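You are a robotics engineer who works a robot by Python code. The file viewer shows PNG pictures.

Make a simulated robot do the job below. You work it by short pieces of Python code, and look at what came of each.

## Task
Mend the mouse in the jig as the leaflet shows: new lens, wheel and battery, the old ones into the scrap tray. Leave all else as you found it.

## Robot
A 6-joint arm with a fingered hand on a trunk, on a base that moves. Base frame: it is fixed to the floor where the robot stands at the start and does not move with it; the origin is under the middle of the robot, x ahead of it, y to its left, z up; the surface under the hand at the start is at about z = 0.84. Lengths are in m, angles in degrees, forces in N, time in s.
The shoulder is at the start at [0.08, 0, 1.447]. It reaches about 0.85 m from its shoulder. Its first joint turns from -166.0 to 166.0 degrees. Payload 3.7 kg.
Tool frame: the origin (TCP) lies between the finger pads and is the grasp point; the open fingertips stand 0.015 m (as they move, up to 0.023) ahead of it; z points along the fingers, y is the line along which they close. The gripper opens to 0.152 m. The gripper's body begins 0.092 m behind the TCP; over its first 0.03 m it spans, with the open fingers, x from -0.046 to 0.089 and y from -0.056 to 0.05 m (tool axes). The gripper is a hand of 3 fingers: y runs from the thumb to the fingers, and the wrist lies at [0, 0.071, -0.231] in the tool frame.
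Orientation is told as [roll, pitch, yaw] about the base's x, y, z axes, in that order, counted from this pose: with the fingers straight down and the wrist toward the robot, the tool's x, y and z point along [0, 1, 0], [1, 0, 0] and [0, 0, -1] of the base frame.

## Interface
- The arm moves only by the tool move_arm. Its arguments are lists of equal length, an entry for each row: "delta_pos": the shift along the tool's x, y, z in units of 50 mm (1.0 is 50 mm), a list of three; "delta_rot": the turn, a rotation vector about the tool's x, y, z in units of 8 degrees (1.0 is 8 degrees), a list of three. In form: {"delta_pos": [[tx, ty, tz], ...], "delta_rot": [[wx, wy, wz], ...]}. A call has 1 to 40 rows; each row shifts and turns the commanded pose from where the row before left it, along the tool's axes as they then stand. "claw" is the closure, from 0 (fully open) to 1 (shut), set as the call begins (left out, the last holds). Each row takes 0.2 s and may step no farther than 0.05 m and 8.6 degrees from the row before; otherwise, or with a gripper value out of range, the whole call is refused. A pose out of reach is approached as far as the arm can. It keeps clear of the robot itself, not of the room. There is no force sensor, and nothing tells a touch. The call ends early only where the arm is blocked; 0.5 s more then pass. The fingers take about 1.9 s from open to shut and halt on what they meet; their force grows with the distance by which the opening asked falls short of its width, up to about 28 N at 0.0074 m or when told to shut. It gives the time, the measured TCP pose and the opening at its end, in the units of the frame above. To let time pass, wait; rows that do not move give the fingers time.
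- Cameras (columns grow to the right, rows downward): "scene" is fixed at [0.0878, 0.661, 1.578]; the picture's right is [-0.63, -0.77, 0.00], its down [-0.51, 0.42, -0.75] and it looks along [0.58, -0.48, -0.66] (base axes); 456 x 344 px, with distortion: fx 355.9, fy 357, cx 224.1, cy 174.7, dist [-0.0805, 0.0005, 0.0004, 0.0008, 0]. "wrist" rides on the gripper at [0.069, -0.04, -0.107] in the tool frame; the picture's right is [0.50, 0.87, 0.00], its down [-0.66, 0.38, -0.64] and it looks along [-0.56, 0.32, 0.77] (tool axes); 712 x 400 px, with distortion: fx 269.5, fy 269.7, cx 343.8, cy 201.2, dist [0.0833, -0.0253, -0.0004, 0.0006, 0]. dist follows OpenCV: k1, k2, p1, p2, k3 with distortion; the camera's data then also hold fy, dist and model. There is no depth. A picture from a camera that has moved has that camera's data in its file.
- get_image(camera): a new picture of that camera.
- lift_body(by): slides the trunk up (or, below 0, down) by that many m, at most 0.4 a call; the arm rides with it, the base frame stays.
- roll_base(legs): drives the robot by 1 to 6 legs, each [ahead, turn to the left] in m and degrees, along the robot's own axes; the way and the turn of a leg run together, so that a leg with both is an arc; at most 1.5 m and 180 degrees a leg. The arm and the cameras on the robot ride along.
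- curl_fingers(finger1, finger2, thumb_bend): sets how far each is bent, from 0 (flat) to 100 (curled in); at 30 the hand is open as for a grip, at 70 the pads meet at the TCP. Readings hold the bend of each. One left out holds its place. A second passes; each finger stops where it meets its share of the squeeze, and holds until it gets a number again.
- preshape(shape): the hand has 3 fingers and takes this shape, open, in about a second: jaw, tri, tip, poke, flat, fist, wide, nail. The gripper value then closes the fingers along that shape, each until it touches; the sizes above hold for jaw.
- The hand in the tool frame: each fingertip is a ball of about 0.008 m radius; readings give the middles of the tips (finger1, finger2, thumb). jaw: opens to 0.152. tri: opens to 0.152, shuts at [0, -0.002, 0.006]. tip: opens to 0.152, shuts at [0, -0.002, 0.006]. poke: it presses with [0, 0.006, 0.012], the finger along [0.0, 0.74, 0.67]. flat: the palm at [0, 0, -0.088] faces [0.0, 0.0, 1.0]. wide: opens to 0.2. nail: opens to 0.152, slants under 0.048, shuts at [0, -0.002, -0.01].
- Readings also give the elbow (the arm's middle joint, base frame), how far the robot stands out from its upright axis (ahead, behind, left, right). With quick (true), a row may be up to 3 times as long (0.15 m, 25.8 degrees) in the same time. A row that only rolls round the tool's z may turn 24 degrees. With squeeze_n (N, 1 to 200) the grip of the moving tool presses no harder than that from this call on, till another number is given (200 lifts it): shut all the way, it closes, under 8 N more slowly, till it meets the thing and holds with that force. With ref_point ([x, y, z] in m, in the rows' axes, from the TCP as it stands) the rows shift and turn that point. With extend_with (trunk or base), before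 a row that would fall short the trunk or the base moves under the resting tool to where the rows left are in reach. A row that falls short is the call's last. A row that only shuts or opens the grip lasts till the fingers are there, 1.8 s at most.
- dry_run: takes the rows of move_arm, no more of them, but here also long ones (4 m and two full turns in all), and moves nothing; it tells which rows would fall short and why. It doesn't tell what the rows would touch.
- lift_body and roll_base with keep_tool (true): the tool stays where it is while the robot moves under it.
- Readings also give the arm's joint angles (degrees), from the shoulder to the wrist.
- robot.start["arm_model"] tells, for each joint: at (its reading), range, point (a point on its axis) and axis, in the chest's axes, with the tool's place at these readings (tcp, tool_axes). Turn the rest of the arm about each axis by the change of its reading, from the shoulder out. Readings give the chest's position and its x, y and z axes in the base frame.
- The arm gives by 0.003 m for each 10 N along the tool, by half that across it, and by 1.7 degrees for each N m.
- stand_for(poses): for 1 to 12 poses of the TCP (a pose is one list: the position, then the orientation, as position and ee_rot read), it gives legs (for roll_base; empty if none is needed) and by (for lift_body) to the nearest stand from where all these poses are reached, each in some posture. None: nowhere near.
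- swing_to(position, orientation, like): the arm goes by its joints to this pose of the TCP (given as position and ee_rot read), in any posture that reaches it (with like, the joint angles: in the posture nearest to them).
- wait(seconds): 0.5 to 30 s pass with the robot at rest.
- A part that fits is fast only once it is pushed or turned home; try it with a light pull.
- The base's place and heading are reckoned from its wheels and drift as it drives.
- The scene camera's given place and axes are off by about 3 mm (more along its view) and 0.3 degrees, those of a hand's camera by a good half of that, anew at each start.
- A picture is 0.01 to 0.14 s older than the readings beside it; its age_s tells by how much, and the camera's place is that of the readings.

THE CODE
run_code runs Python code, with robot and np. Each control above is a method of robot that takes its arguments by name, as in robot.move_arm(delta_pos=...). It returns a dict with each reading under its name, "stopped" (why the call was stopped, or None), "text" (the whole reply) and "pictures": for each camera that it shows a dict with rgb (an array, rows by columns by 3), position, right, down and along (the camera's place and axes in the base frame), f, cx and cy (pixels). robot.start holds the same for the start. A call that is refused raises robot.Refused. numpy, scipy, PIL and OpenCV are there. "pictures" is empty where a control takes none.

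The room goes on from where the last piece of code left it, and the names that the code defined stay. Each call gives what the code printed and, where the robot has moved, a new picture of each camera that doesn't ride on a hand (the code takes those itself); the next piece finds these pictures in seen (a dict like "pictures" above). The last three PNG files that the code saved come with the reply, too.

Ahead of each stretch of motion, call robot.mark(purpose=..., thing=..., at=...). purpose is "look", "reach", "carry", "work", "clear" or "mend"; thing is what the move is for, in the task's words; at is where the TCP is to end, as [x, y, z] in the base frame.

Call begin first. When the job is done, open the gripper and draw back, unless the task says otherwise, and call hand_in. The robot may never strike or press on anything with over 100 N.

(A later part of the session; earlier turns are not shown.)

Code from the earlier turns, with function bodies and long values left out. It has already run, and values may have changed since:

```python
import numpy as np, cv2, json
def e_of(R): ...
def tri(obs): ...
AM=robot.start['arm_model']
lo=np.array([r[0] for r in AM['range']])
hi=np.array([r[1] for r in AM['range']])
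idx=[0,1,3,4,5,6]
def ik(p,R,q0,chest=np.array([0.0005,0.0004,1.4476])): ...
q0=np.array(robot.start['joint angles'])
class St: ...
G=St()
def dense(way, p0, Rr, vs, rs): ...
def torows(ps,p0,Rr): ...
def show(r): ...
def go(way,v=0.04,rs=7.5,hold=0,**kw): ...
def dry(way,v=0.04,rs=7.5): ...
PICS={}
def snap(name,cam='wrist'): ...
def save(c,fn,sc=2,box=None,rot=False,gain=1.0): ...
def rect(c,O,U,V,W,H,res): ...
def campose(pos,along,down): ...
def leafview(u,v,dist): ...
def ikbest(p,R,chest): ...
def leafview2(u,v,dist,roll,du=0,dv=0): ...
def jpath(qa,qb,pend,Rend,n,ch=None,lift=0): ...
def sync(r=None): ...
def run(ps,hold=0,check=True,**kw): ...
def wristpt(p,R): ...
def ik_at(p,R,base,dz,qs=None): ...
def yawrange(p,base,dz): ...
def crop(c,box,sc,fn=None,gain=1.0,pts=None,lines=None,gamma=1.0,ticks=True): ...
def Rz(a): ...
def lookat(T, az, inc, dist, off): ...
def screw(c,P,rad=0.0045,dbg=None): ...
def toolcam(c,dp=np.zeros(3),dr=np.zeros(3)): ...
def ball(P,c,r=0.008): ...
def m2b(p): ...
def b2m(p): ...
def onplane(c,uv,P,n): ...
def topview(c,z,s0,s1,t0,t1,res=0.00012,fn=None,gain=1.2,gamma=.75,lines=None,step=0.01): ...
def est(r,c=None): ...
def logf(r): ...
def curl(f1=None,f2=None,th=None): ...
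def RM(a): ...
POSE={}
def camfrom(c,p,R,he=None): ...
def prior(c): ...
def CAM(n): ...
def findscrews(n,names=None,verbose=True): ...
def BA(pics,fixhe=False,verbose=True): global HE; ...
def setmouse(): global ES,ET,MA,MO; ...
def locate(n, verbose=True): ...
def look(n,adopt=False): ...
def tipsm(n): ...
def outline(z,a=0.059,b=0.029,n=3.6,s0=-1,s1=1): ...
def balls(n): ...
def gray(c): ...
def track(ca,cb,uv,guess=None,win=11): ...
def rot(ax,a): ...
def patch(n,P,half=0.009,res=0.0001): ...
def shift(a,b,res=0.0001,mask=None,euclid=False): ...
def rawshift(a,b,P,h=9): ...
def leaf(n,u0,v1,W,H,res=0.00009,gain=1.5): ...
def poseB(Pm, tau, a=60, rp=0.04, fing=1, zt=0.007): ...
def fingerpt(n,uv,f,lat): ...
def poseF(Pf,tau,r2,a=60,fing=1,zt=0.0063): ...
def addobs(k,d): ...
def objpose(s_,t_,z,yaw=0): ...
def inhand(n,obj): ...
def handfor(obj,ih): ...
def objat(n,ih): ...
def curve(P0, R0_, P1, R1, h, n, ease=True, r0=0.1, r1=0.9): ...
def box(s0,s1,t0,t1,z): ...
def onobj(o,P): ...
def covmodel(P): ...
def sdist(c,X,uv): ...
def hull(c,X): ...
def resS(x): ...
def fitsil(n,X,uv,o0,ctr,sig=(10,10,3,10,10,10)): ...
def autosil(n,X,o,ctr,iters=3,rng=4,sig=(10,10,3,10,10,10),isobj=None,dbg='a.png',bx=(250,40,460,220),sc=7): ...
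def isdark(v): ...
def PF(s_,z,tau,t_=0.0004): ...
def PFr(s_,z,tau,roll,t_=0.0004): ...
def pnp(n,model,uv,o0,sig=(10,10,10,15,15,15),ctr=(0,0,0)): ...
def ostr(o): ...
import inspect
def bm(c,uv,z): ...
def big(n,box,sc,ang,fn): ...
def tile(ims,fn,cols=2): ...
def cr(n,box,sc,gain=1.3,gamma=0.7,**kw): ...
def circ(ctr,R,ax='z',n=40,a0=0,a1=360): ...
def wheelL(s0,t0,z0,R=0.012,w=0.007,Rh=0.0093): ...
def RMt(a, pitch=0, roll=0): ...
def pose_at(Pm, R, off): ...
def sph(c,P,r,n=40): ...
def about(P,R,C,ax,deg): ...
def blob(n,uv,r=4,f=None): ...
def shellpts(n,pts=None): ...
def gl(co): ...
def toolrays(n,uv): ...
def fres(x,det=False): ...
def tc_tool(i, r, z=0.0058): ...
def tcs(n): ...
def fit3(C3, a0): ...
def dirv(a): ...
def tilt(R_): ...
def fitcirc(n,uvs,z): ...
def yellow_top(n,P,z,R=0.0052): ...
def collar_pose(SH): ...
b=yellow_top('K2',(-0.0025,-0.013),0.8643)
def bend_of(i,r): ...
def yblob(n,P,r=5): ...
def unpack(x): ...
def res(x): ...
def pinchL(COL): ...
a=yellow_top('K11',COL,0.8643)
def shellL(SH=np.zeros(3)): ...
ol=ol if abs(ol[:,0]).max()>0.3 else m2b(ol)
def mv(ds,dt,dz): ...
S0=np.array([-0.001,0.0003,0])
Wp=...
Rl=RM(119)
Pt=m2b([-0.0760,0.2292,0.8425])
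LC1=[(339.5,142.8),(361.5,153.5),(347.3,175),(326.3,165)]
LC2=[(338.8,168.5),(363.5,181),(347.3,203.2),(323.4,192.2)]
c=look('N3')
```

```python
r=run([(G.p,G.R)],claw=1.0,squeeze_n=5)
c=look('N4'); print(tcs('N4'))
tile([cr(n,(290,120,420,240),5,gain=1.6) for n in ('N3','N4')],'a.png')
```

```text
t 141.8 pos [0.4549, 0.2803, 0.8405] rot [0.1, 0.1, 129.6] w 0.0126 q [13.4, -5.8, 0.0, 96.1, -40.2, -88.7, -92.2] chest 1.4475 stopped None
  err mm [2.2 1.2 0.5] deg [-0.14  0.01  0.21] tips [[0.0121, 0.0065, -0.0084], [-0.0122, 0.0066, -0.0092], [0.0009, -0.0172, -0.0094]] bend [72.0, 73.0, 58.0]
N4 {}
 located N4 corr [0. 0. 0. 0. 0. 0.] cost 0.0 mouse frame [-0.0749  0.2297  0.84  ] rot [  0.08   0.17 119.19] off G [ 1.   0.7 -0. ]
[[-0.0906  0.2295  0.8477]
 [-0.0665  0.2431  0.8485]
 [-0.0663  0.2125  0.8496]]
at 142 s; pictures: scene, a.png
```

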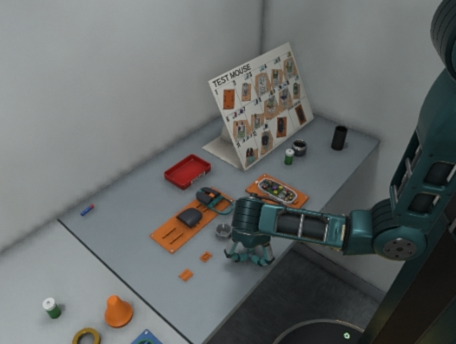

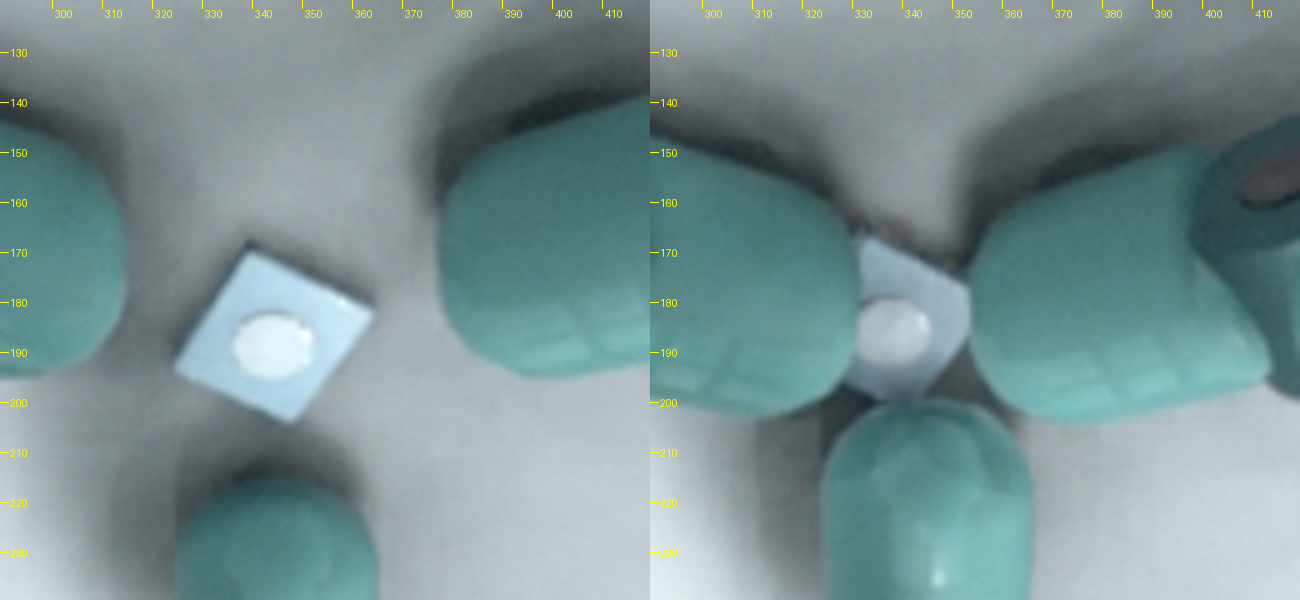

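```python
c=CAM('N4')
crop(c,(315,155,375,215),18,'a.png',gain=1.9,gamma=0.7)
def lensL(s,t,z,yaw,L_=0.0154,W_=0.0131,h=0.0025):
    P=np.array([[1,1],[1,-1],[-1,-1],[-1,1],[1,1]])*[L_/2,W_/2]
    u,v=dirv(yaw),dirv(yaw+90)
    return [m2b(np.array([s,t,zz])+P[:,:1]*u+P[:,1:]*v) for zz in (z,z-h)]
c3=CAM('N3'); Q=np.array([bm(c3,u,0.8425) for u in [(339.3,169.7),(364.3,182.2),(347.8,204.5),(324.2,193.4)]]); print(Q,Q.mean(0),np.linalg.norm(Q-np.roll(Q,1,0),axis=1))
print(bm(c3,(344.3,188.7),0.8435),bm(c,(338.3,185.7),0.8435), bm(c,(332.5,166.5),0.8425))
print([b2m(POSE['N4'][0]+POSE['N4'][1]@np.array(t)) for t in PICS['N4']['tips']])
```

```text
[[-0.0781  0.2192  0.8425]
 [-0.0846  0.2312  0.8425]
 [-0.0709  0.2392  0.8425]
 [-0.0646  0.2271  0.8425]] [-0.0745  0.2292  0.8425] [0.0157 0.0136 0.0159 0.0136]
[-0.0749  0.229   0.8435] [-0.0733  0.226   0.8435] [-0.0763  0.2161  0.8425]
[array([-0.0887,  0.2295,  0.8484]), array([-0.0675,  0.2414,  0.8492]), array([-0.0673,  0.2142,  0.8494])]
at 142 s; pictures: a.png
```

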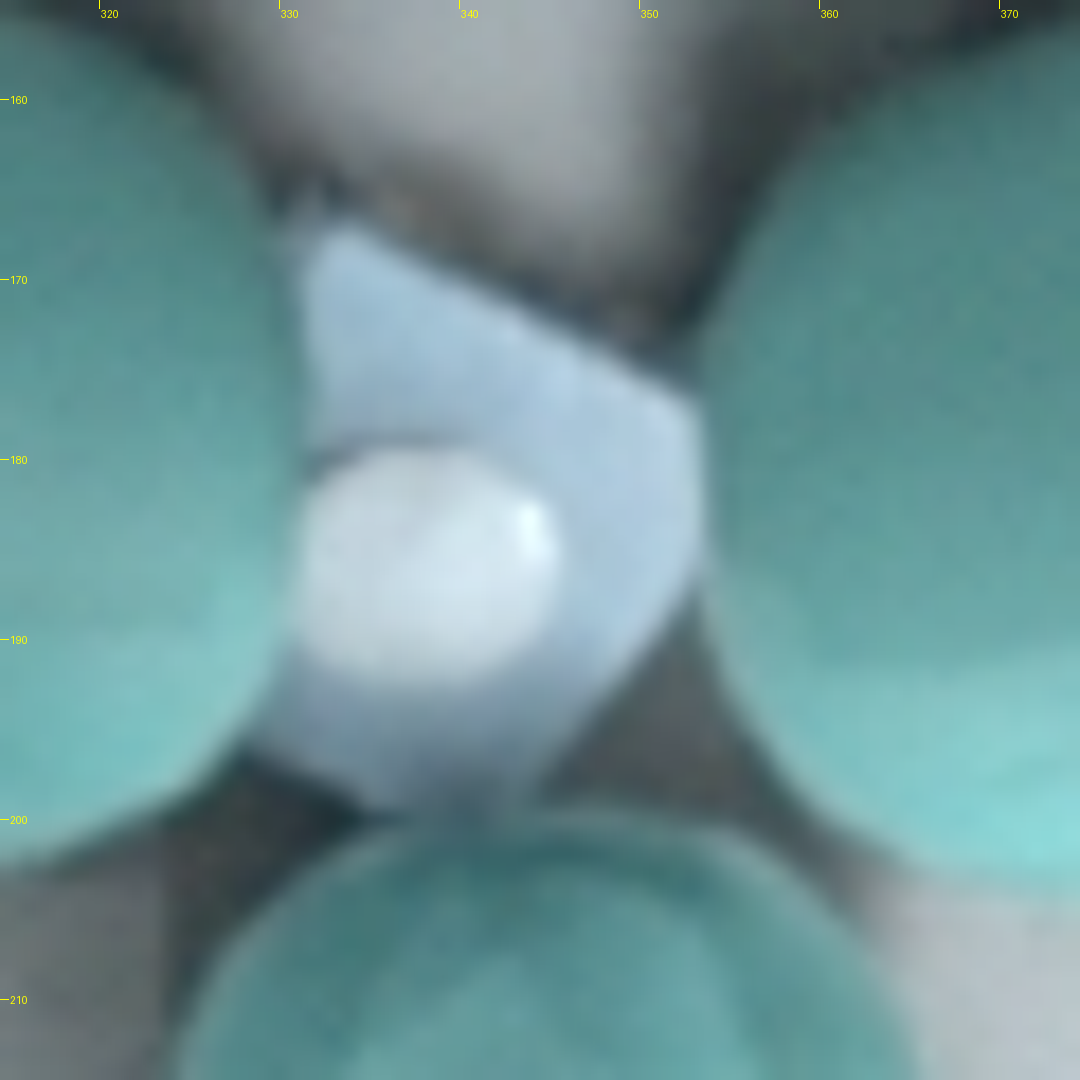

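```python
robot.mark(purpose='carry',thing='new lens',at=[float(x) for x in m2b([-0.06,0.14,0.845])])
p=G.p.copy()
r=run([(p+[0,0,0.008],G.R),(p+[0,0,0.013],G.R)])
c=look('N5'); print(tcs('N5'))
tile([cr(n,(290,120,420,240),5,gain=1.6) for n in ('N4','N5')],'a.png')
```

```text
t 142.6 pos [0.454, 0.2798, 0.8531] rot [0.1, 0.1, 129.6] w 0.0127 q [13.4, -6.1, 0.0, 99.1, -40.2, -90.8, -94.0] chest 1.4475 stopped None
  err mm [1.3 0.7 0.1] deg [-0.14  0.01  0.21] tips [[0.0121, 0.0065, -0.0084], [-0.0122, 0.0066, -0.0092], [0.0009, -0.0172, -0.0094]] bend [73.0, 73.0, 58.0]
N5 {}
 located N5 corr [0. 0. 0. 0. 0. 0.] cost 0.0 mouse frame [-0.0751  0.2293  0.853 ] rot [  0.07   0.16 119.18] off G [0.9 0.3 0. ]
[[-0.0908  0.2292  0.8607]
 [-0.0666  0.2428  0.8615]
 [-0.0665  0.2121  0.8626]]
at 143 s; pictures: scene, a.png
```

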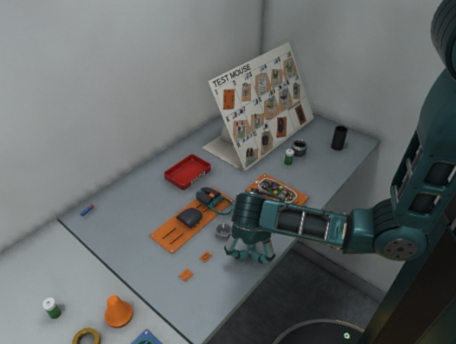

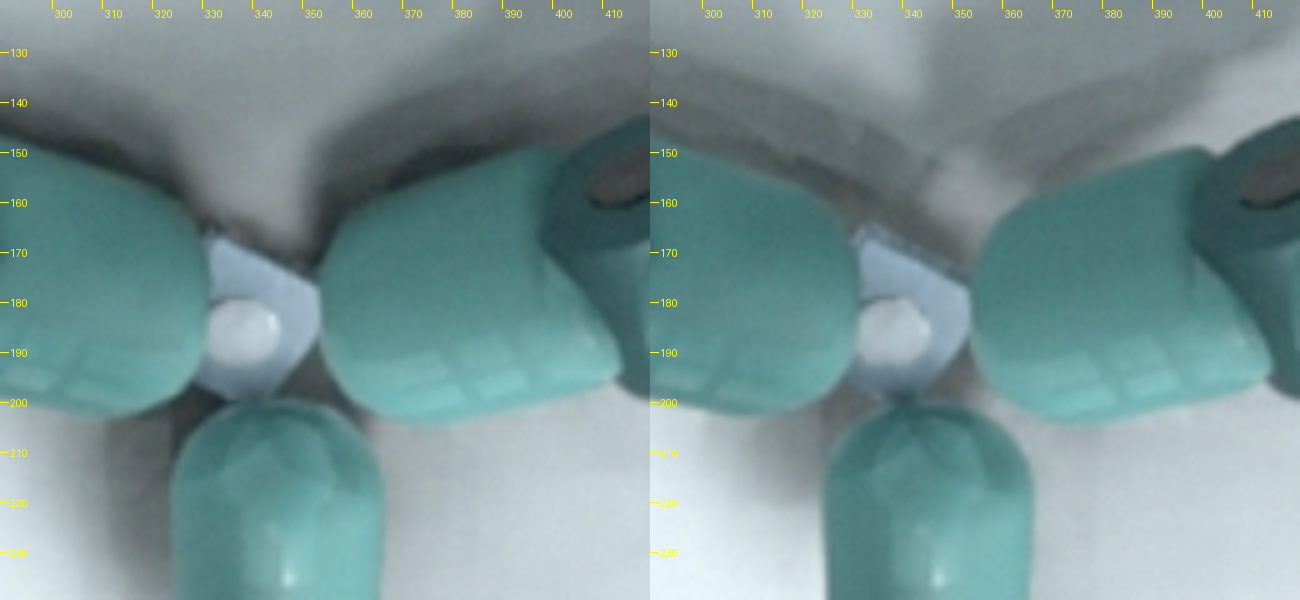

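```python
r=run([(p+[0,0,0.005],G.R),(p+[0,0,0.0008],G.R)],hold=1)
c=look('N6')
robot.mark(purpose='clear',thing='new lens',at=[float(x) for x in p+[0,0,0.03]])
r=run([(G.p,G.R)],claw=0.80)
c=look('N7'); print(tcs('N7'))
tile([cr(n,(290,120,420,240),5,gain=1.6) for n in ('N6','N7')],'a.png')
for a_ in (50,55,60,65,72):
    for t_ in (0.014,-0.014):
        print(a_,t_,end=' '); r_=robot.stand_for(poses=[[*map(float,m2b([-0.003,t_,0.862])),*map(float,e_of(RM(a_)))]]); print(r_.get('legs'),r_.get('by'))
```

```text
t 143.3 pos [0.4533, 0.2808, 0.8409] rot [0.1, 0.1, 129.6] w 0.0127 q [13.4, -5.8, 0.0, 96.2, -40.2, -88.7, -92.3] chest 1.4475 stopped None
  err mm [0.6 1.7 0.1] deg [-0.14  0.01  0.21] tips [[0.0121, 0.0065, -0.0084], [-0.0122, 0.0066, -0.0092], [0.0009, -0.0172, -0.0094]] bend [73.0, 73.0, 58.0]
N6 {}
 located N6 corr [0. 0. 0. 0. 0. 0.] cost 0.0 mouse frame [-0.0751  0.2295  0.8404] rot [  0.09   0.14 119.18] off G [ 0.9  0.5 -0.4]
t 144.7 pos [0.4533, 0.2808, 0.841] rot [0.1, 0.1, 129.6] w 0.0291 q [13.4, -5.9, 0.0, 96.3, -40.2, -88.7, -92.3] chest 1.4475 stopped None
  err mm [0.6 1.7 0.2] deg [-0.14  0.01  0.21] tips [[0.0202, 0.0111, -0.0101], [-0.0201, 0.0119, -0.0086], [-0.0003, -0.0228, -0.0099]] bend [68.0, 67.0, 54.0]
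N7 {}
 located N7 corr [0. 0. 0. 0. 0. 0.] cost 0.0 mouse frame [-0.0751  0.2295  0.8405] rot [  0.08   0.14 119.18] off G [ 0.8  0.5 -0.3]
[[-0.1001  0.2294  0.85  ]
 [-0.0624  0.2514  0.8484]
 [-0.0627  0.208   0.8506]]
50 0.014 [[0.0, -45.0], [0.1061, 0.0], [0.0, 45.0]] 0.0
50 -0.014 [[0.0, -45.0], [0.1061, 0.0], [0.0, 45.0]] 0.0
55 0.014 [[0.0, -90.0], [0.075, 0.0], [0.0, 90.0]] 0.0
55 -0.014 [] -0.1
60 0.014 [[0.0, -90.0], [0.075, 0.0], [0.0, 90.0]] 0.0
60 -0.014 [] -0.1
65 0.014 [] -0.1
65 -0.014 [] -0.1
72 0.014 [] -0.1
72 -0.014 [] -0.1
at 145 s; pictures: scene, a.png
```

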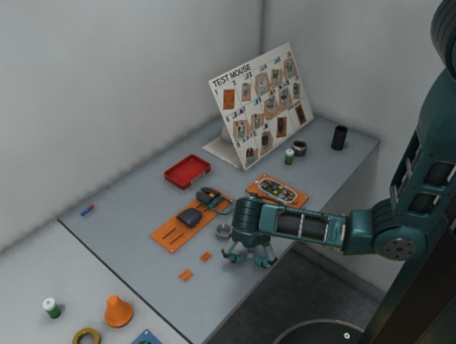

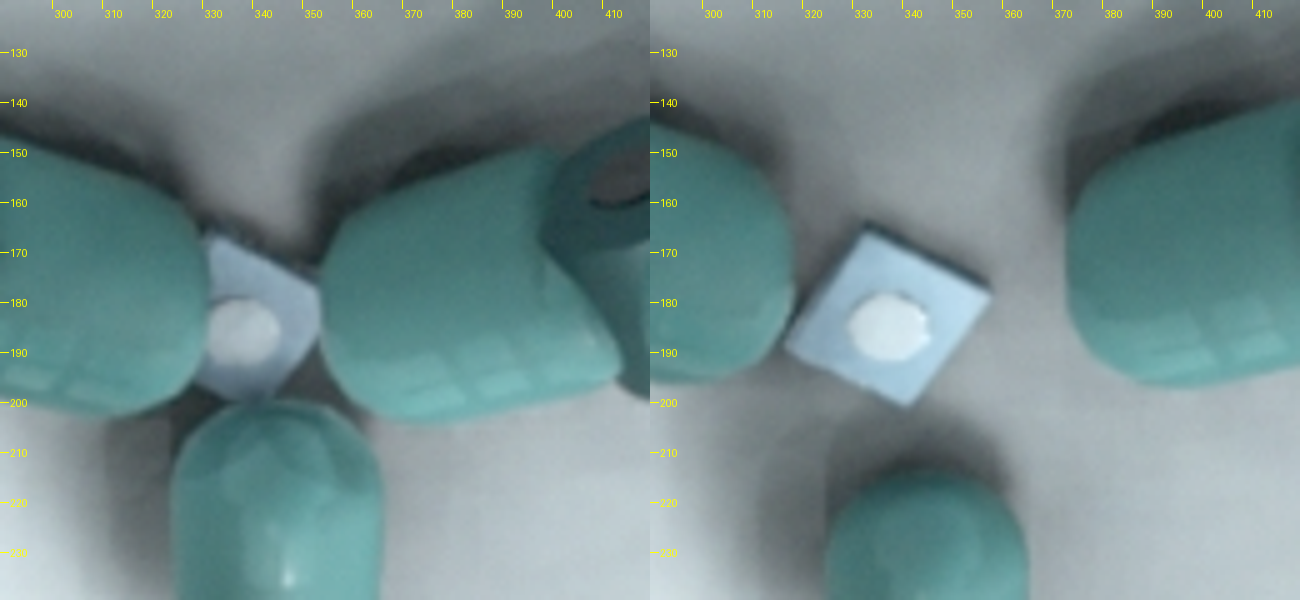

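```python
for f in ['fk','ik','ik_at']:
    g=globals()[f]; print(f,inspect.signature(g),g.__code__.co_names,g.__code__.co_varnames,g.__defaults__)
print(lo,hi,idx,q0)
print(G.last['chest position'],G.last['robot x, y, heading'],G.last['joint angles'])
print(AM.keys() if isinstance(AM,dict) else AM)
```

```text
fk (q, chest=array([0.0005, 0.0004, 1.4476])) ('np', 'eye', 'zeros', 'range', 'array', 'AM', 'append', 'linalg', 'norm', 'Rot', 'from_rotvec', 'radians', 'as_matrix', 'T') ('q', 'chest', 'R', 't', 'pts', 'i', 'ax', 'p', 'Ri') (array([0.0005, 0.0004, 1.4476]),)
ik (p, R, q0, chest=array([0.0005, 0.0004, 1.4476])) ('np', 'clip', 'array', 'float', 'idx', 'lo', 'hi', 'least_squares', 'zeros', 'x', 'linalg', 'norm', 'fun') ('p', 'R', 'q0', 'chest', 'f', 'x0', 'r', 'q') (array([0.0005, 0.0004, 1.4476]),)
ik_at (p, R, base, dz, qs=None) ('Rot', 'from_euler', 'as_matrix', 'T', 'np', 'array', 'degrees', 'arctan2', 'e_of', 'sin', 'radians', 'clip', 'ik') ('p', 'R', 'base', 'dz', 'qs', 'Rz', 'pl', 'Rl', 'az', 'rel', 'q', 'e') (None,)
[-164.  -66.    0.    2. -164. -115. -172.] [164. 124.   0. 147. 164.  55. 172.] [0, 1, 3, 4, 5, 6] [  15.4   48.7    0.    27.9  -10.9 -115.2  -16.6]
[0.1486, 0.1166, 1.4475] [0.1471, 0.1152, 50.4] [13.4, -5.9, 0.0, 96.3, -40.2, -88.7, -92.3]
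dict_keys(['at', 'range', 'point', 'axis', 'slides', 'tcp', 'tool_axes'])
at 145 s; pictures: none, as the robot has not moved
```

```python
print(AM['range'])
print(ik_at(G.p,G.R,(0.1471,0.1152,50.4),0.0))
def reach_yaws(Pm,base,dz,rng=range(20,215,10)):
    out=[]
    for a_ in rng:
        q,e=ik_at(m2b(Pm),RM(a_),base,dz)[:2]
        if e<0.002: out.append(a_)
    return out
def rg(l): 
    if not l: return '-'
    s=[];a=l[0]
    for x,y in zip(l,l[1:]+[None]):
        if y!=x+10: s.append(f'{a}..{x}'); a=y
    return ','.join(s)
B0=(0.1471,0.1152,50.4)
for dz in (0,-0.1,-0.2,-0.3):
    print(dz,[ (k,rg(reach_yaws(P_,B0,dz))) for k,P_ in dict(jig=(0,0,0.86),jigF=(0.037,0,0.88),col=(-0.06,0.1,0.845),lens=(-0.073,0.226,0.84),wheel=(0.0155,0.11,0.865),frame=(0.087,0.148,0.868),pcb=(0.118,0.307,0.86),tray=(0.26,0.10,0.88)).items()])
```

```text
[[-164.0, 164.0], [-66.0, 124.0], [0.0, 0.0], [2.0, 147.0], [-164.0, 164.0], [-115.0, 55.0], [-172.0, 172.0]]
(array([ 13.618 ,  -5.83  ,   0.    ,  96.2539, -39.9584, -88.6567, -92.2725]), np.float64(1.658073123839465e-13))
0 [('jig', '20..140,160..210'), ('jigF', '20..140,170..210'), ('col', '50..160,180..210'), ('lens', '70..180,200..210'), ('wheel', '50..160,180..210'), ('frame', '30..170,190..210'), ('pcb', '110..190,210..210'), ('tray', '-')]
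-0.1 [('jig', '60..140,170..210'), ('jigF', '60..140,170..210'), ('col', '80..150,180..210'), ('lens', '110..180,200..210'), ('wheel', '80..160,180..210'), ('frame', '80..160,190..210'), ('pcb', '70..180,210..210'), ('tray', '140..160,180..210')]
-0.2 [('jig', '90..140,170..210'), ('jigF', '90..140,170..210'), ('col', '110..150,180..210'), ('lens', '140..180,200..210'), ('wheel', '110..160,180..210'), ('frame', '110..160,190..210'), ('pcb', '110..180,210..210'), ('tray', '110..160,190..210')]
-0.3 [('jig', '-'), ('jigF', '-'), ('col', '-'), ('lens', '-'), ('wheel', '-'), ('frame', '160..160,200..200'), ('pcb', '140..180,210..210'), ('tray', '90..160,190..210')]
at 145 s; pictures: none, as the robot has not moved
```

```python
for dz in (0,-0.05,-0.1):
  for a_,t_ in [(48,-0.014),(60,-0.014),(72,0.014),(90,0.014),(120,0)]:
    q,e=ik_at(m2b([-0.003,t_,0.861]),RM(a_),B0,dz)[:2]; print(dz,a_,q.round(0),round(e,4))
G.p,G.R=POSE['N7'][0].copy(),POSE['N7'][1].copy()
for a_,t_ in [(72,0.014),(60,-0.014),(50,-0.014)]:
    Wp=curve(G.p,G.R,m2b([-0.003,t_,0.885]),RM(a_),(0.05,0.012),10)
    dry(Wp+[(m2b([-0.003,t_,0.860]),RM(a_))])
```

```text
0 48 [  59.   21.    0.   66.  -37. -102.  -70.] 0.0
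0 60 [ 59.  18.   0.  71. -39. -96. -80.] 0.0
0 72 [ 54.  13.   0.  77. -40. -93. -88.] 0.0
0 90 [  55.    9.    0.   83.  -39.  -82. -103.] 0.0
0 120 [  60.    5.    0.   89.  -27.  -64. -135.] 0.0
-0.05 48 [  59.   20.    0.   79.  -39. -111.  -78.] 0.0
-0.05 60 [  59.   17.    0.   83.  -41. -105.  -88.] 0.0
-0.05 72 [  54.   13.    0.   88.  -41. -101.  -95.] 0.0
-0.05 90 [  55.    9.    0.   94.  -38.  -91. -110.] 0.0
-0.05 120 [  60.    5.    0.   99.  -25.  -73. -140.] 0.0
-0.1 48 [  60.   19.    0.   88.  -42. -115.  -85.] 14.2967
-0.1 60 [  59.   18.    0.   92.  -43. -112.  -95.] 0.0
-0.1 72 [  54.   15.    0.   97.  -43. -109. -102.] 0.0
-0.1 90 [  55.   11.    0.  102.  -39.  -99. -116.] 0.0
-0.1 120 [  60.    7.    0.  108.  -24.  -83. -144.] 0.0
11 every row is in reach
fingertips at the last pose, as now bent (base frame): [[0.545, 0.094, 0.871], [0.585, 0.09, 0.87], [0.561, 0.058, 0.871]]
11 every row is in reach
fingertips at the last pose, as now bent (base frame): [[0.554, 0.07, 0.871], [0.592, 0.058, 0.87], [0.561, 0.031, 0.871]]
19 every row is in reach
fingertips at the last pose, as now bent (base frame): [[0.557, 0.073, 0.871], [0.592, 0.054, 0.87], [0.558, 0.033, 0.871]]
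at 145 s; pictures: scene
```

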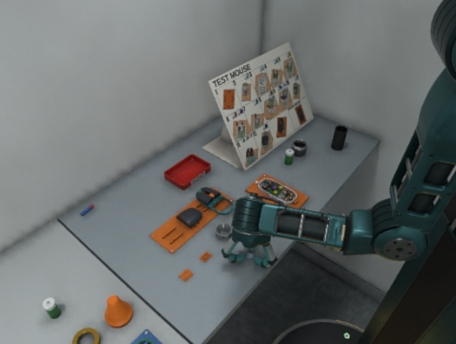

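```python
robot.mark(purpose='reach',thing='left collar',at=[float(x) for x in m2b([-0.0035,0.0142,0.861])])
Ph=m2b([-0.0035,0.0142,0.874]); Rh=RM(72)
Wp=[(G.p+[0,0,0.012],G.R)]+curve(G.p+[0,0,0.012],G.R,Ph,Rh,(0.045,0.022),9)
print([b2m(w[0]).round(3).tolist() for w in Wp])
r=run(Wp,hold=1)
c=look('P0'); print(tcs('P0'))
a=yellow_top('P0',(-0.0035,0.0142),0.8643); b=yellow_top('P0',(-0.0035,-0.0137),0.8643); print(a,b)
save(c,'a.png'); crop(c,(270,90,430,240),7,'b.png',gain=1.5,gamma=0.7,lines=shellL(S0))
```

```text
[[-0.075, 0.23, 0.853], [-0.073, 0.222, 0.866], [-0.066, 0.202, 0.876], [-0.057, 0.174, 0.883], [-0.045, 0.14, 0.887], [-0.033, 0.104, 0.889], [-0.022, 0.07, 0.888], [-0.013, 0.041, 0.885], [-0.006, 0.022, 0.881], [-0.003, 0.014, 0.874]]
t 147.2 pos [0.5628, 0.0805, 0.8746] rot [0.0, 0.2, 82.2] w 0.0296 q [54.3, 13.0, 0.0, 80.8, -40.3, -95.5, -89.6] chest 1.4475 stopped None
  err mm [-0.  -0.2  0.6] deg [-0.2   0.03 -0.19] tips [[0.0201, 0.0117, -0.0094], [-0.0201, 0.0119, -0.0086], [-0.0003, -0.0228, -0.0099]] bend [68.0, 67.0, 54.0]
P0 {'jRL': array([-1.3,  2. ])}
 located P0 corr [-0.7  0.   0.   0.   0.1  0.1] cost 1.3 mouse frame [-0.004   0.0139  0.8737] rot [ 0.07  0.17 71.8 ] off G [-0.5 -0.4 -0.3]
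[[-0.0208  0.0327  0.8825]
 [ 0.0207  0.0193  0.8816]
 [-0.0115 -0.0098  0.8838]]
Traceback (most recent call last):
  File "code147", line 7, in <module>
    a=yellow_top('P0',(-0.0035,0.0142),0.8643); b=yellow_top('P0',(-0.0035,-0.0137),0.8643); print(a,b)
                                                  ~~~~~~~~~~^^^^^^^^^^^^^^^^^^^^^^^^^^^^^^^
  File "code113", line 13, in yellow_top
    pts=np.array(pts); x=least_squares(lambda x:(np.linalg.norm(pts-x[:2],axis=1)-x[2])*1000,np.r_[ctr,R],loss='soft_l1',f_scale=0.15).x; ctr=x[:2]
                         ~~~~~~~~~~~~~^^^^^^^^^^^^^^^^^^^^^^^^^^^^^^^^^^^^^^^^^^^^^^^^^^^^^^^^^^^^^^^^^^^^^^^^^^^^^^^^^^^^^^^^^^^^^^^^
  File "code113", line 13, in <lambda>
    pts=np.array(pts); x=least_squares(lambda x:(np.linalg.norm(pts-x[:2],axis=1)-x[2])*1000,np.r_[ctr,R],loss='soft_l1',f_scale=0.15).x; ctr=x[:2]
                                                                ~~~^~~~~~
ValueError: operands could not be broadcast together with shapes (0,) (2,)
at 147 s; pictures: scene
```

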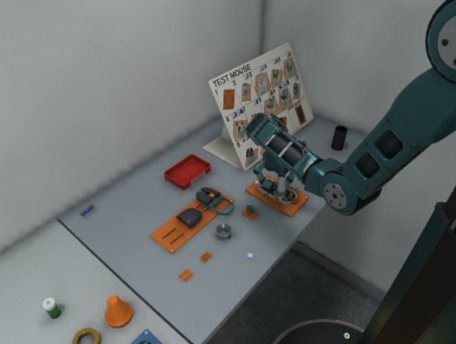

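```python
c=CAM('P0'); print(a)
save(c,'a.png'); crop(c,(270,90,430,240),7,'b.png',gain=1.5,gamma=0.7,lines=shellL(S0))
```

```text
[-0.0032  0.0146  0.005 ]
at 147 s; pictures: a.png, b.png
```

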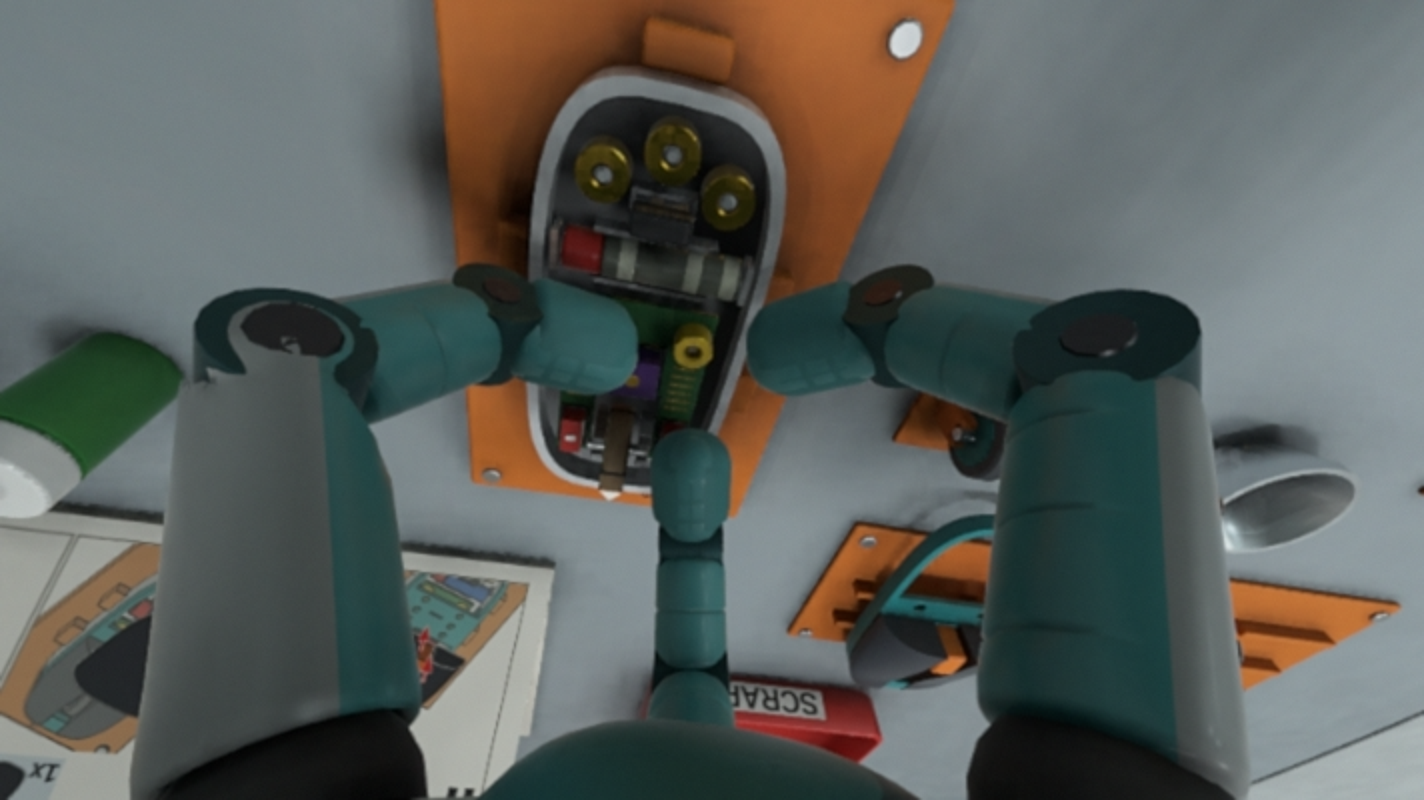

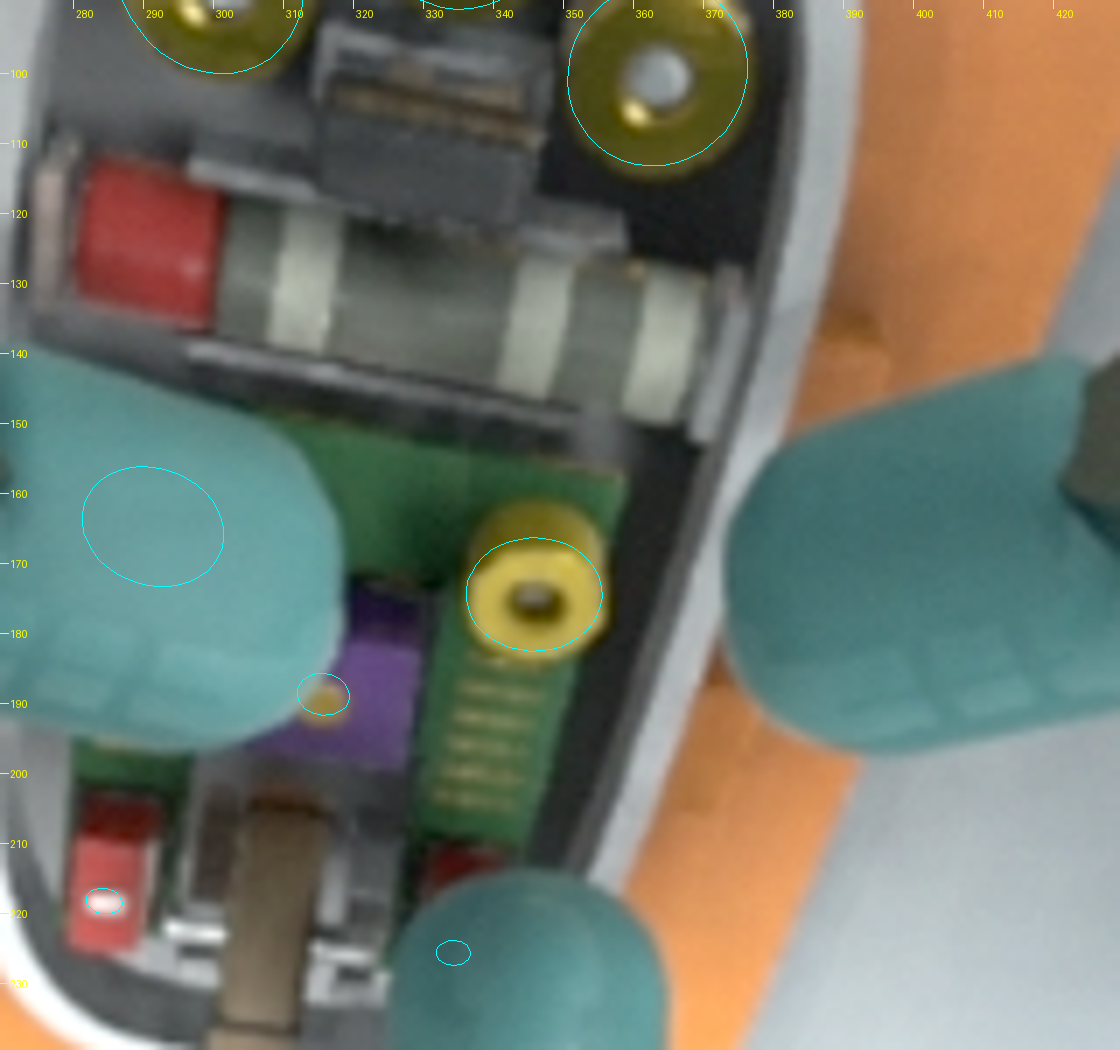

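```python
print(b2m(G.p), G.last.keys())
print(G.last['text'])
```

```text
[-0.0035  0.0142  0.874 ] dict_keys(['stopped', 'text', 'clock', 'position', 'ee_rot', 'grip_width', 'shape', 'bend', 'fingertips', 'joint angles', 'elbow', "joints allow a turn about the tool's z of", 'trunk travel left (down, up)', 'robot x, y, heading', 'stands out', 'chest position', 'chest axes', 'pictures'])
clock: 147.2
position: [0.5628, 0.0805, 0.8746]
ee_rot: [0.0, 0.2, 82.2]
grip_width: 0.0296
shape: nail
bend: [68.0, 67.0, 54.0]
fingertips: [[0.0201, 0.0117, -0.0094], [-0.0201, 0.0119, -0.0086], [-0.0003, -0.0228, -0.0099]]
joint angles: [54.3, 13.0, 0.0, 80.8, -40.3, -95.5, -89.6]
elbow: [0.3115, 0.167, 1.1231]
joints allow a turn about the tool's z of: [40.0, -70.0]
trunk travel left (down, up): [-0.808, 0.032]
robot x, y, heading: [0.1471, 0.1151, 50.4]
stands out: [0.36, 0.268, 0.304, 0.392]
chest position: [0.1483, 0.1167, 1.4475]
chest axes: [[0.6377, 0.7703, 0.0001], [-0.7703, 0.6377, -0.0002], [-0.0002, 0.0, 1.0]]
at 147 s; pictures: none, as the robot has not moved
```

```python
c=look('P1'); print(b2m(POSE['P1'][0]), b2m(POSE['P0'][0])); print(tipsm('P1'))
save(c,'a.png')
x=yellow_top('P1',(-0.0032,0.0146),0.8643); print(x)
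crop(c,(250,100,480,300),4,'b.png',gain=1.2,gamma=0.75,lines=[circ((x[0],x[1],0.8643),0.005)])
```

```text
P1 {'jFR': array([0.6, 0.4]), 'jRL': array([-1.3,  2.1])}
 located P1 corr [-0.7 -0.2  0.3 -0.1  0.2 -1. ] cost 2.5 mouse frame [-0.0041  0.0136  0.874 ] rot [ 0.07  0.18 71.73] off G [-0.5 -0.7  0. ]
[-0.0041  0.0136  0.874 ] [-0.004   0.0139  0.8737]
[[-0.0195  0.0311  0.8834]
 [ 0.0187  0.0187  0.8826]
 [-0.0109 -0.0081  0.884 ]]
[-0.003   0.0144  0.005 ]
at 147 s; pictures: a.png, b.png
```

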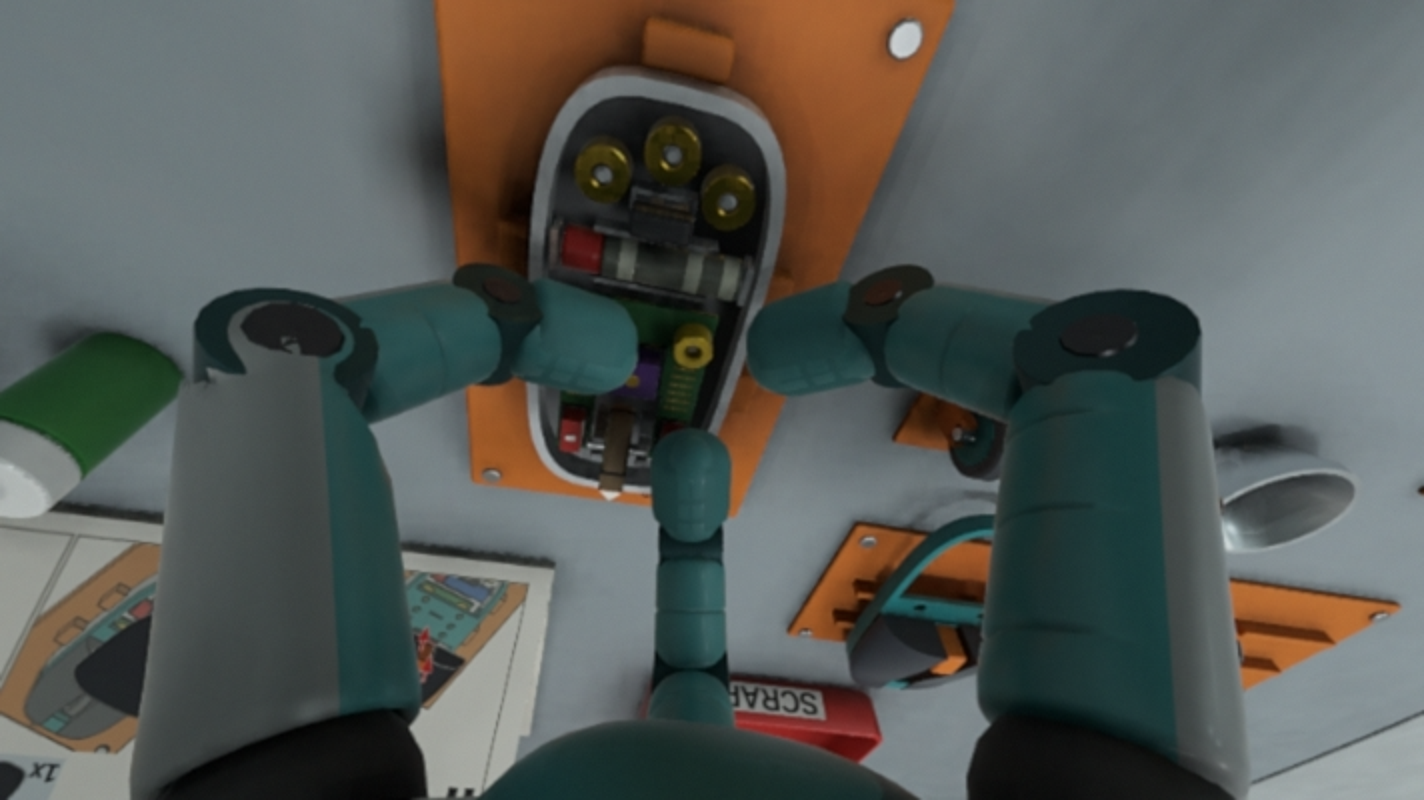

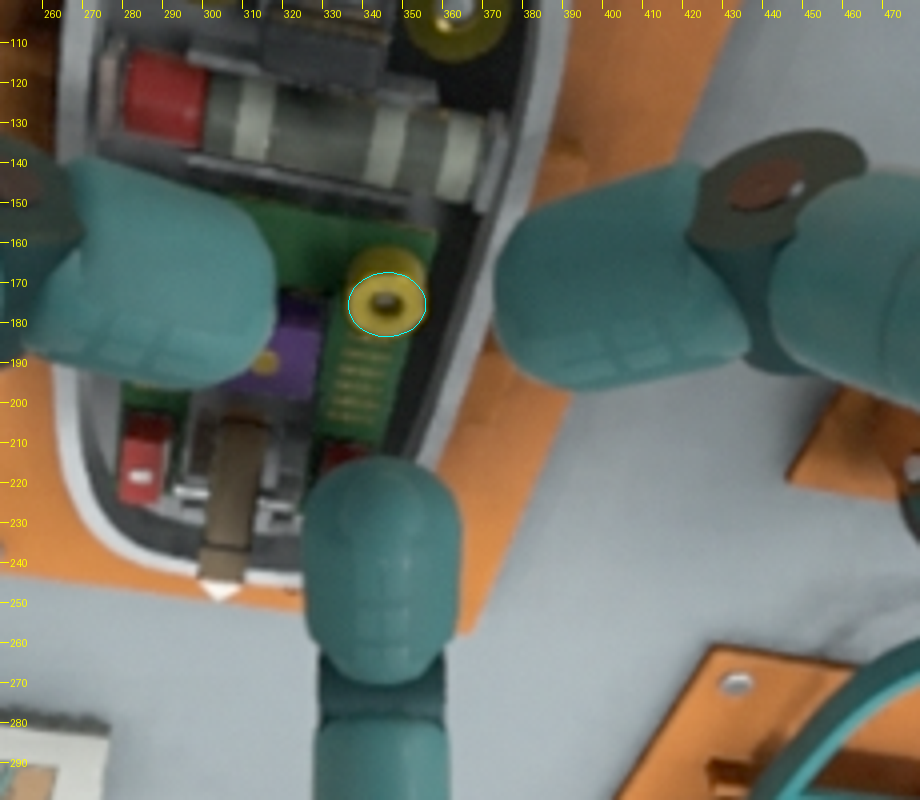

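```python
pm=(POSE['P0'][0]+POSE['P1'][0])/2
G.p,G.R=pm.copy(),POSE['P1'][1].copy()
tgt=m2b([-0.0031,0.0145,0.8610])
robot.mark(purpose='reach',thing='left collar',at=list(tgt))
go([(m2b([-0.0031,0.0145,0.870]),RM(72),0.002),(tgt,RM(72),0.003)],hold=1,claw=0.888,squeeze_n=5)
c=look('P2'); print(tipsm('P2'))
x=yellow_top('P2',(-0.0032,0.0146),0.8643); print(x)
crop(c,(250,100,480,300),4,'b.png',gain=1.2,gamma=0.75,lines=[circ((x[0],x[1],0.8643),0.005)])
```

```text
t 148.7 pos [0.5628, 0.0811, 0.8624] rot [-0.1, -0.2, 82.8] w 0.0163 q [54.5, 13.0, 0.0, 78.1, -39.8, -92.7, -88.2] chest 1.4475 stopped None
  err mm [-0.4  0.   1.4] deg [ 0.19 -0.12  0.41] tips [[0.0149, 0.0079, -0.0096], [-0.0142, 0.0079, -0.0093], [0.0001, -0.017, -0.0104]] bend [72.0, 72.0, 58.0]
P2 {'jRL': array([ 1.4, -1.4])}
 located P2 corr [ 0.5 -0.1 -0.1 -0.  -0.1  0. ] cost 0.8 mouse frame [-0.0032  0.0137  0.8616] rot [-0.07 -0.22 72.39] off G [ 0.1 -0.8  0.6]
[[-0.015   0.0258  0.8712]
 [ 0.0127  0.0169  0.8709]
 [-0.0084 -0.0025  0.8719]]
[-0.0023  0.0143  0.005 ]
at 149 s; pictures: scene, b.png
```

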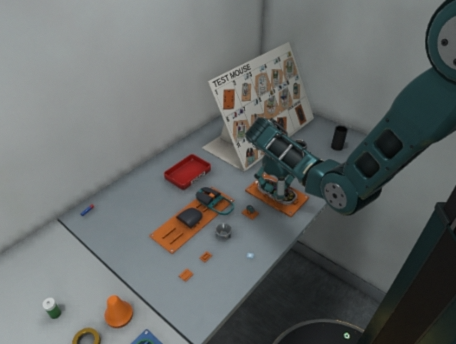

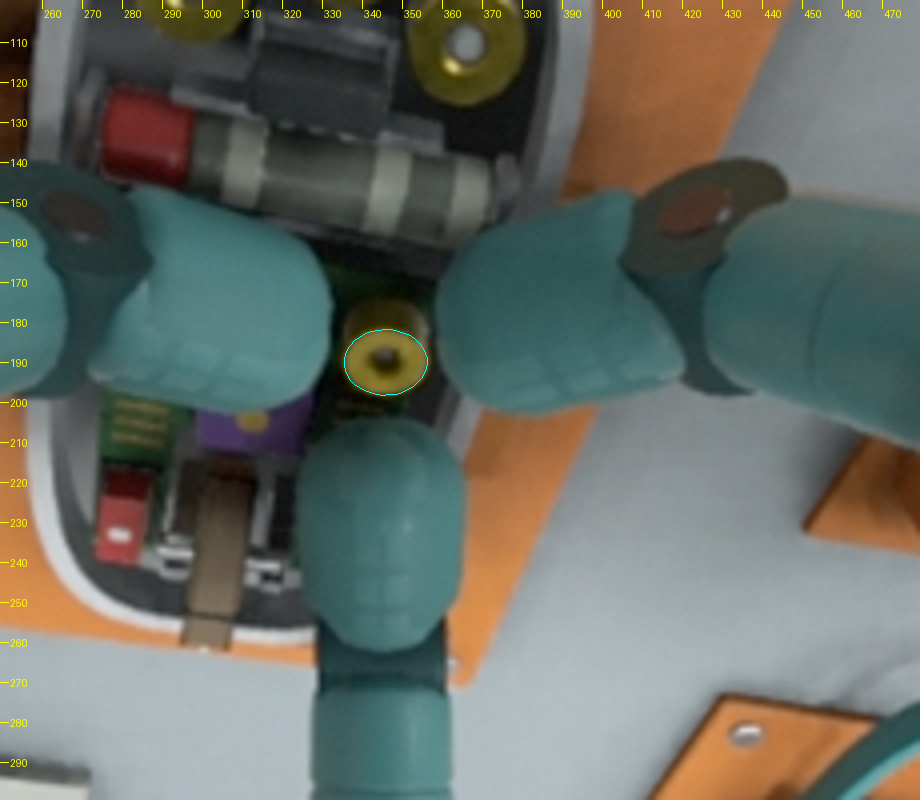

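```python
robot.mark(purpose='reach',thing='left collar',at=list(G.p+mv(0.0006,0.0006,-0.0008)))
run([(G.p+mv(0.0006,0.0006,-0.0008),G.R)],hold=4,claw=1.0,squeeze_n=5)
c=look('P3'); print(tipsm('P3'))
crop(c,(250,100,480,300),4,'b.png',gain=1.2,gamma=0.75)
```

```text
t 150.1 pos [0.5647, 0.082, 0.8616] rot [-0.1, -0.2, 82.8] w 0.0021 q [54.4, 13.1, 0.0, 77.8, -39.8, -92.7, -88.0] chest 1.4475 stopped None
  err mm [1.1 0.2 1.4] deg [ 0.19 -0.12  0.41] tips [[0.009, 0.0056, -0.0084], [-0.01, 0.0053, -0.0089], [0.0002, -0.0102, -0.0088]] bend [74.0, 74.0, 62.0]
P3 {'jRL': array([1.1, 2. ])}
 located P3 corr [-0.3 -0.6 -0.2 -0.1 -0.1  0.4] cost 1.6 mouse frame [-0.0024  0.0141  0.8612] rot [-0.16 -0.2  72.47] off G [ 0.3 -0.9  1. ]
[[-0.0093  0.0222  0.8696]
 [ 0.0087  0.0162  0.8701]
 [-0.0057  0.0045  0.8699]]
at 150 s; pictures: scene, b.png
```

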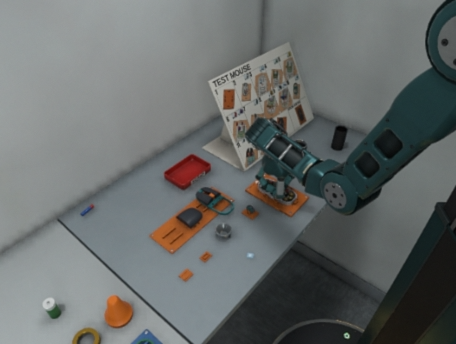

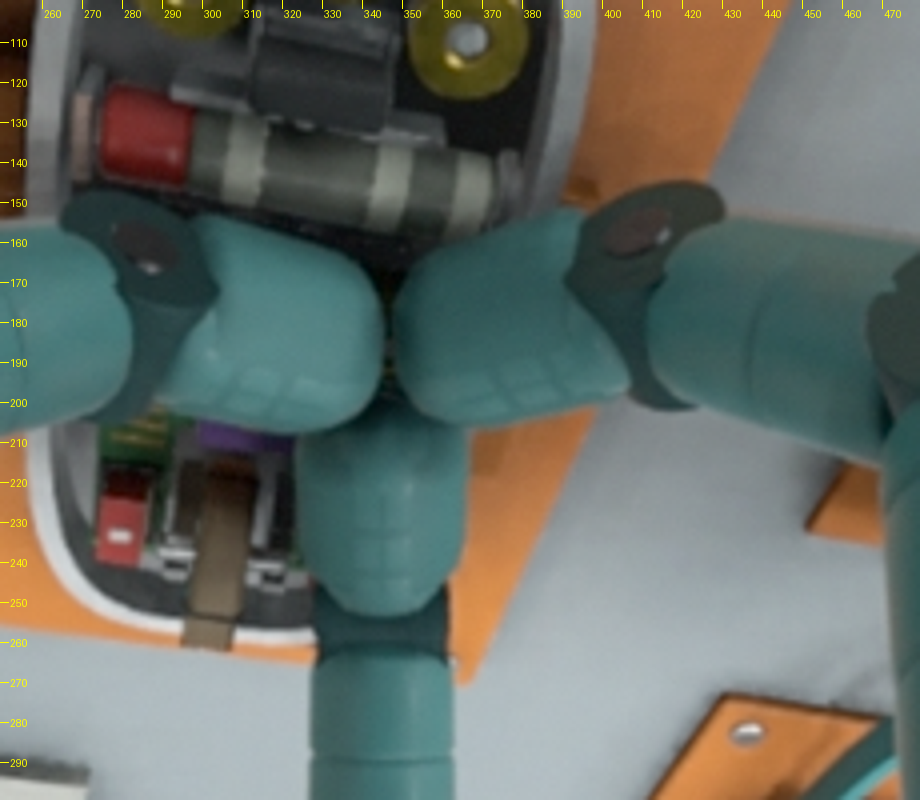

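```python
robot.mark(purpose='work',thing='left collar',at=list(G.p+mv(0,0,0.005)))
go([(G.p+mv(0,0,0.005),G.R,0.0017)])
c=look('P4'); print(tipsm('P4'))
tile([cr('P3',(220,20,480,300),3,lines=[m2b(np.c_[ol[:,0]+S0[0],ol[:,1]+S0[1],0*ol[:,0]+0.860])]),cr('P4',(220,20,480,300),3,lines=[m2b(np.c_[ol[:,0]+S0[0],ol[:,1]+S0[1],0*ol[:,0]+0.860])])],'b.png')
```

```text
t 151.2 pos [0.5645, 0.0816, 0.8658] rot [-0.1, -0.2, 82.8] w 0.0022 q [54.2, 13.0, 0.0, 79.0, -39.9, -93.5, -88.6] chest 1.4475 stopped None
  err mm [ 0.9 -0.2  0.6] deg [ 0.19 -0.12  0.41] tips [[0.009, 0.0056, -0.0084], [-0.01, 0.0053, -0.0089], [0.0002, -0.0102, -0.0088]] bend [74.0, 74.0, 62.0]
P4 {'jRL': array([0.4, 1.6])}
 located P4 corr [-0.3 -0.4 -0.1 -0.1 -0.   0.3] cost 0.8 mouse frame [-0.0024  0.0148  0.8652] rot [-0.17 -0.17 72.42] off G [ 0.2 -0.3  0. ]
[[-0.0093  0.0228  0.8736]
 [ 0.0087  0.0168  0.8742]
 [-0.0057  0.0051  0.874 ]]
at 151 s; pictures: scene, b.png
```

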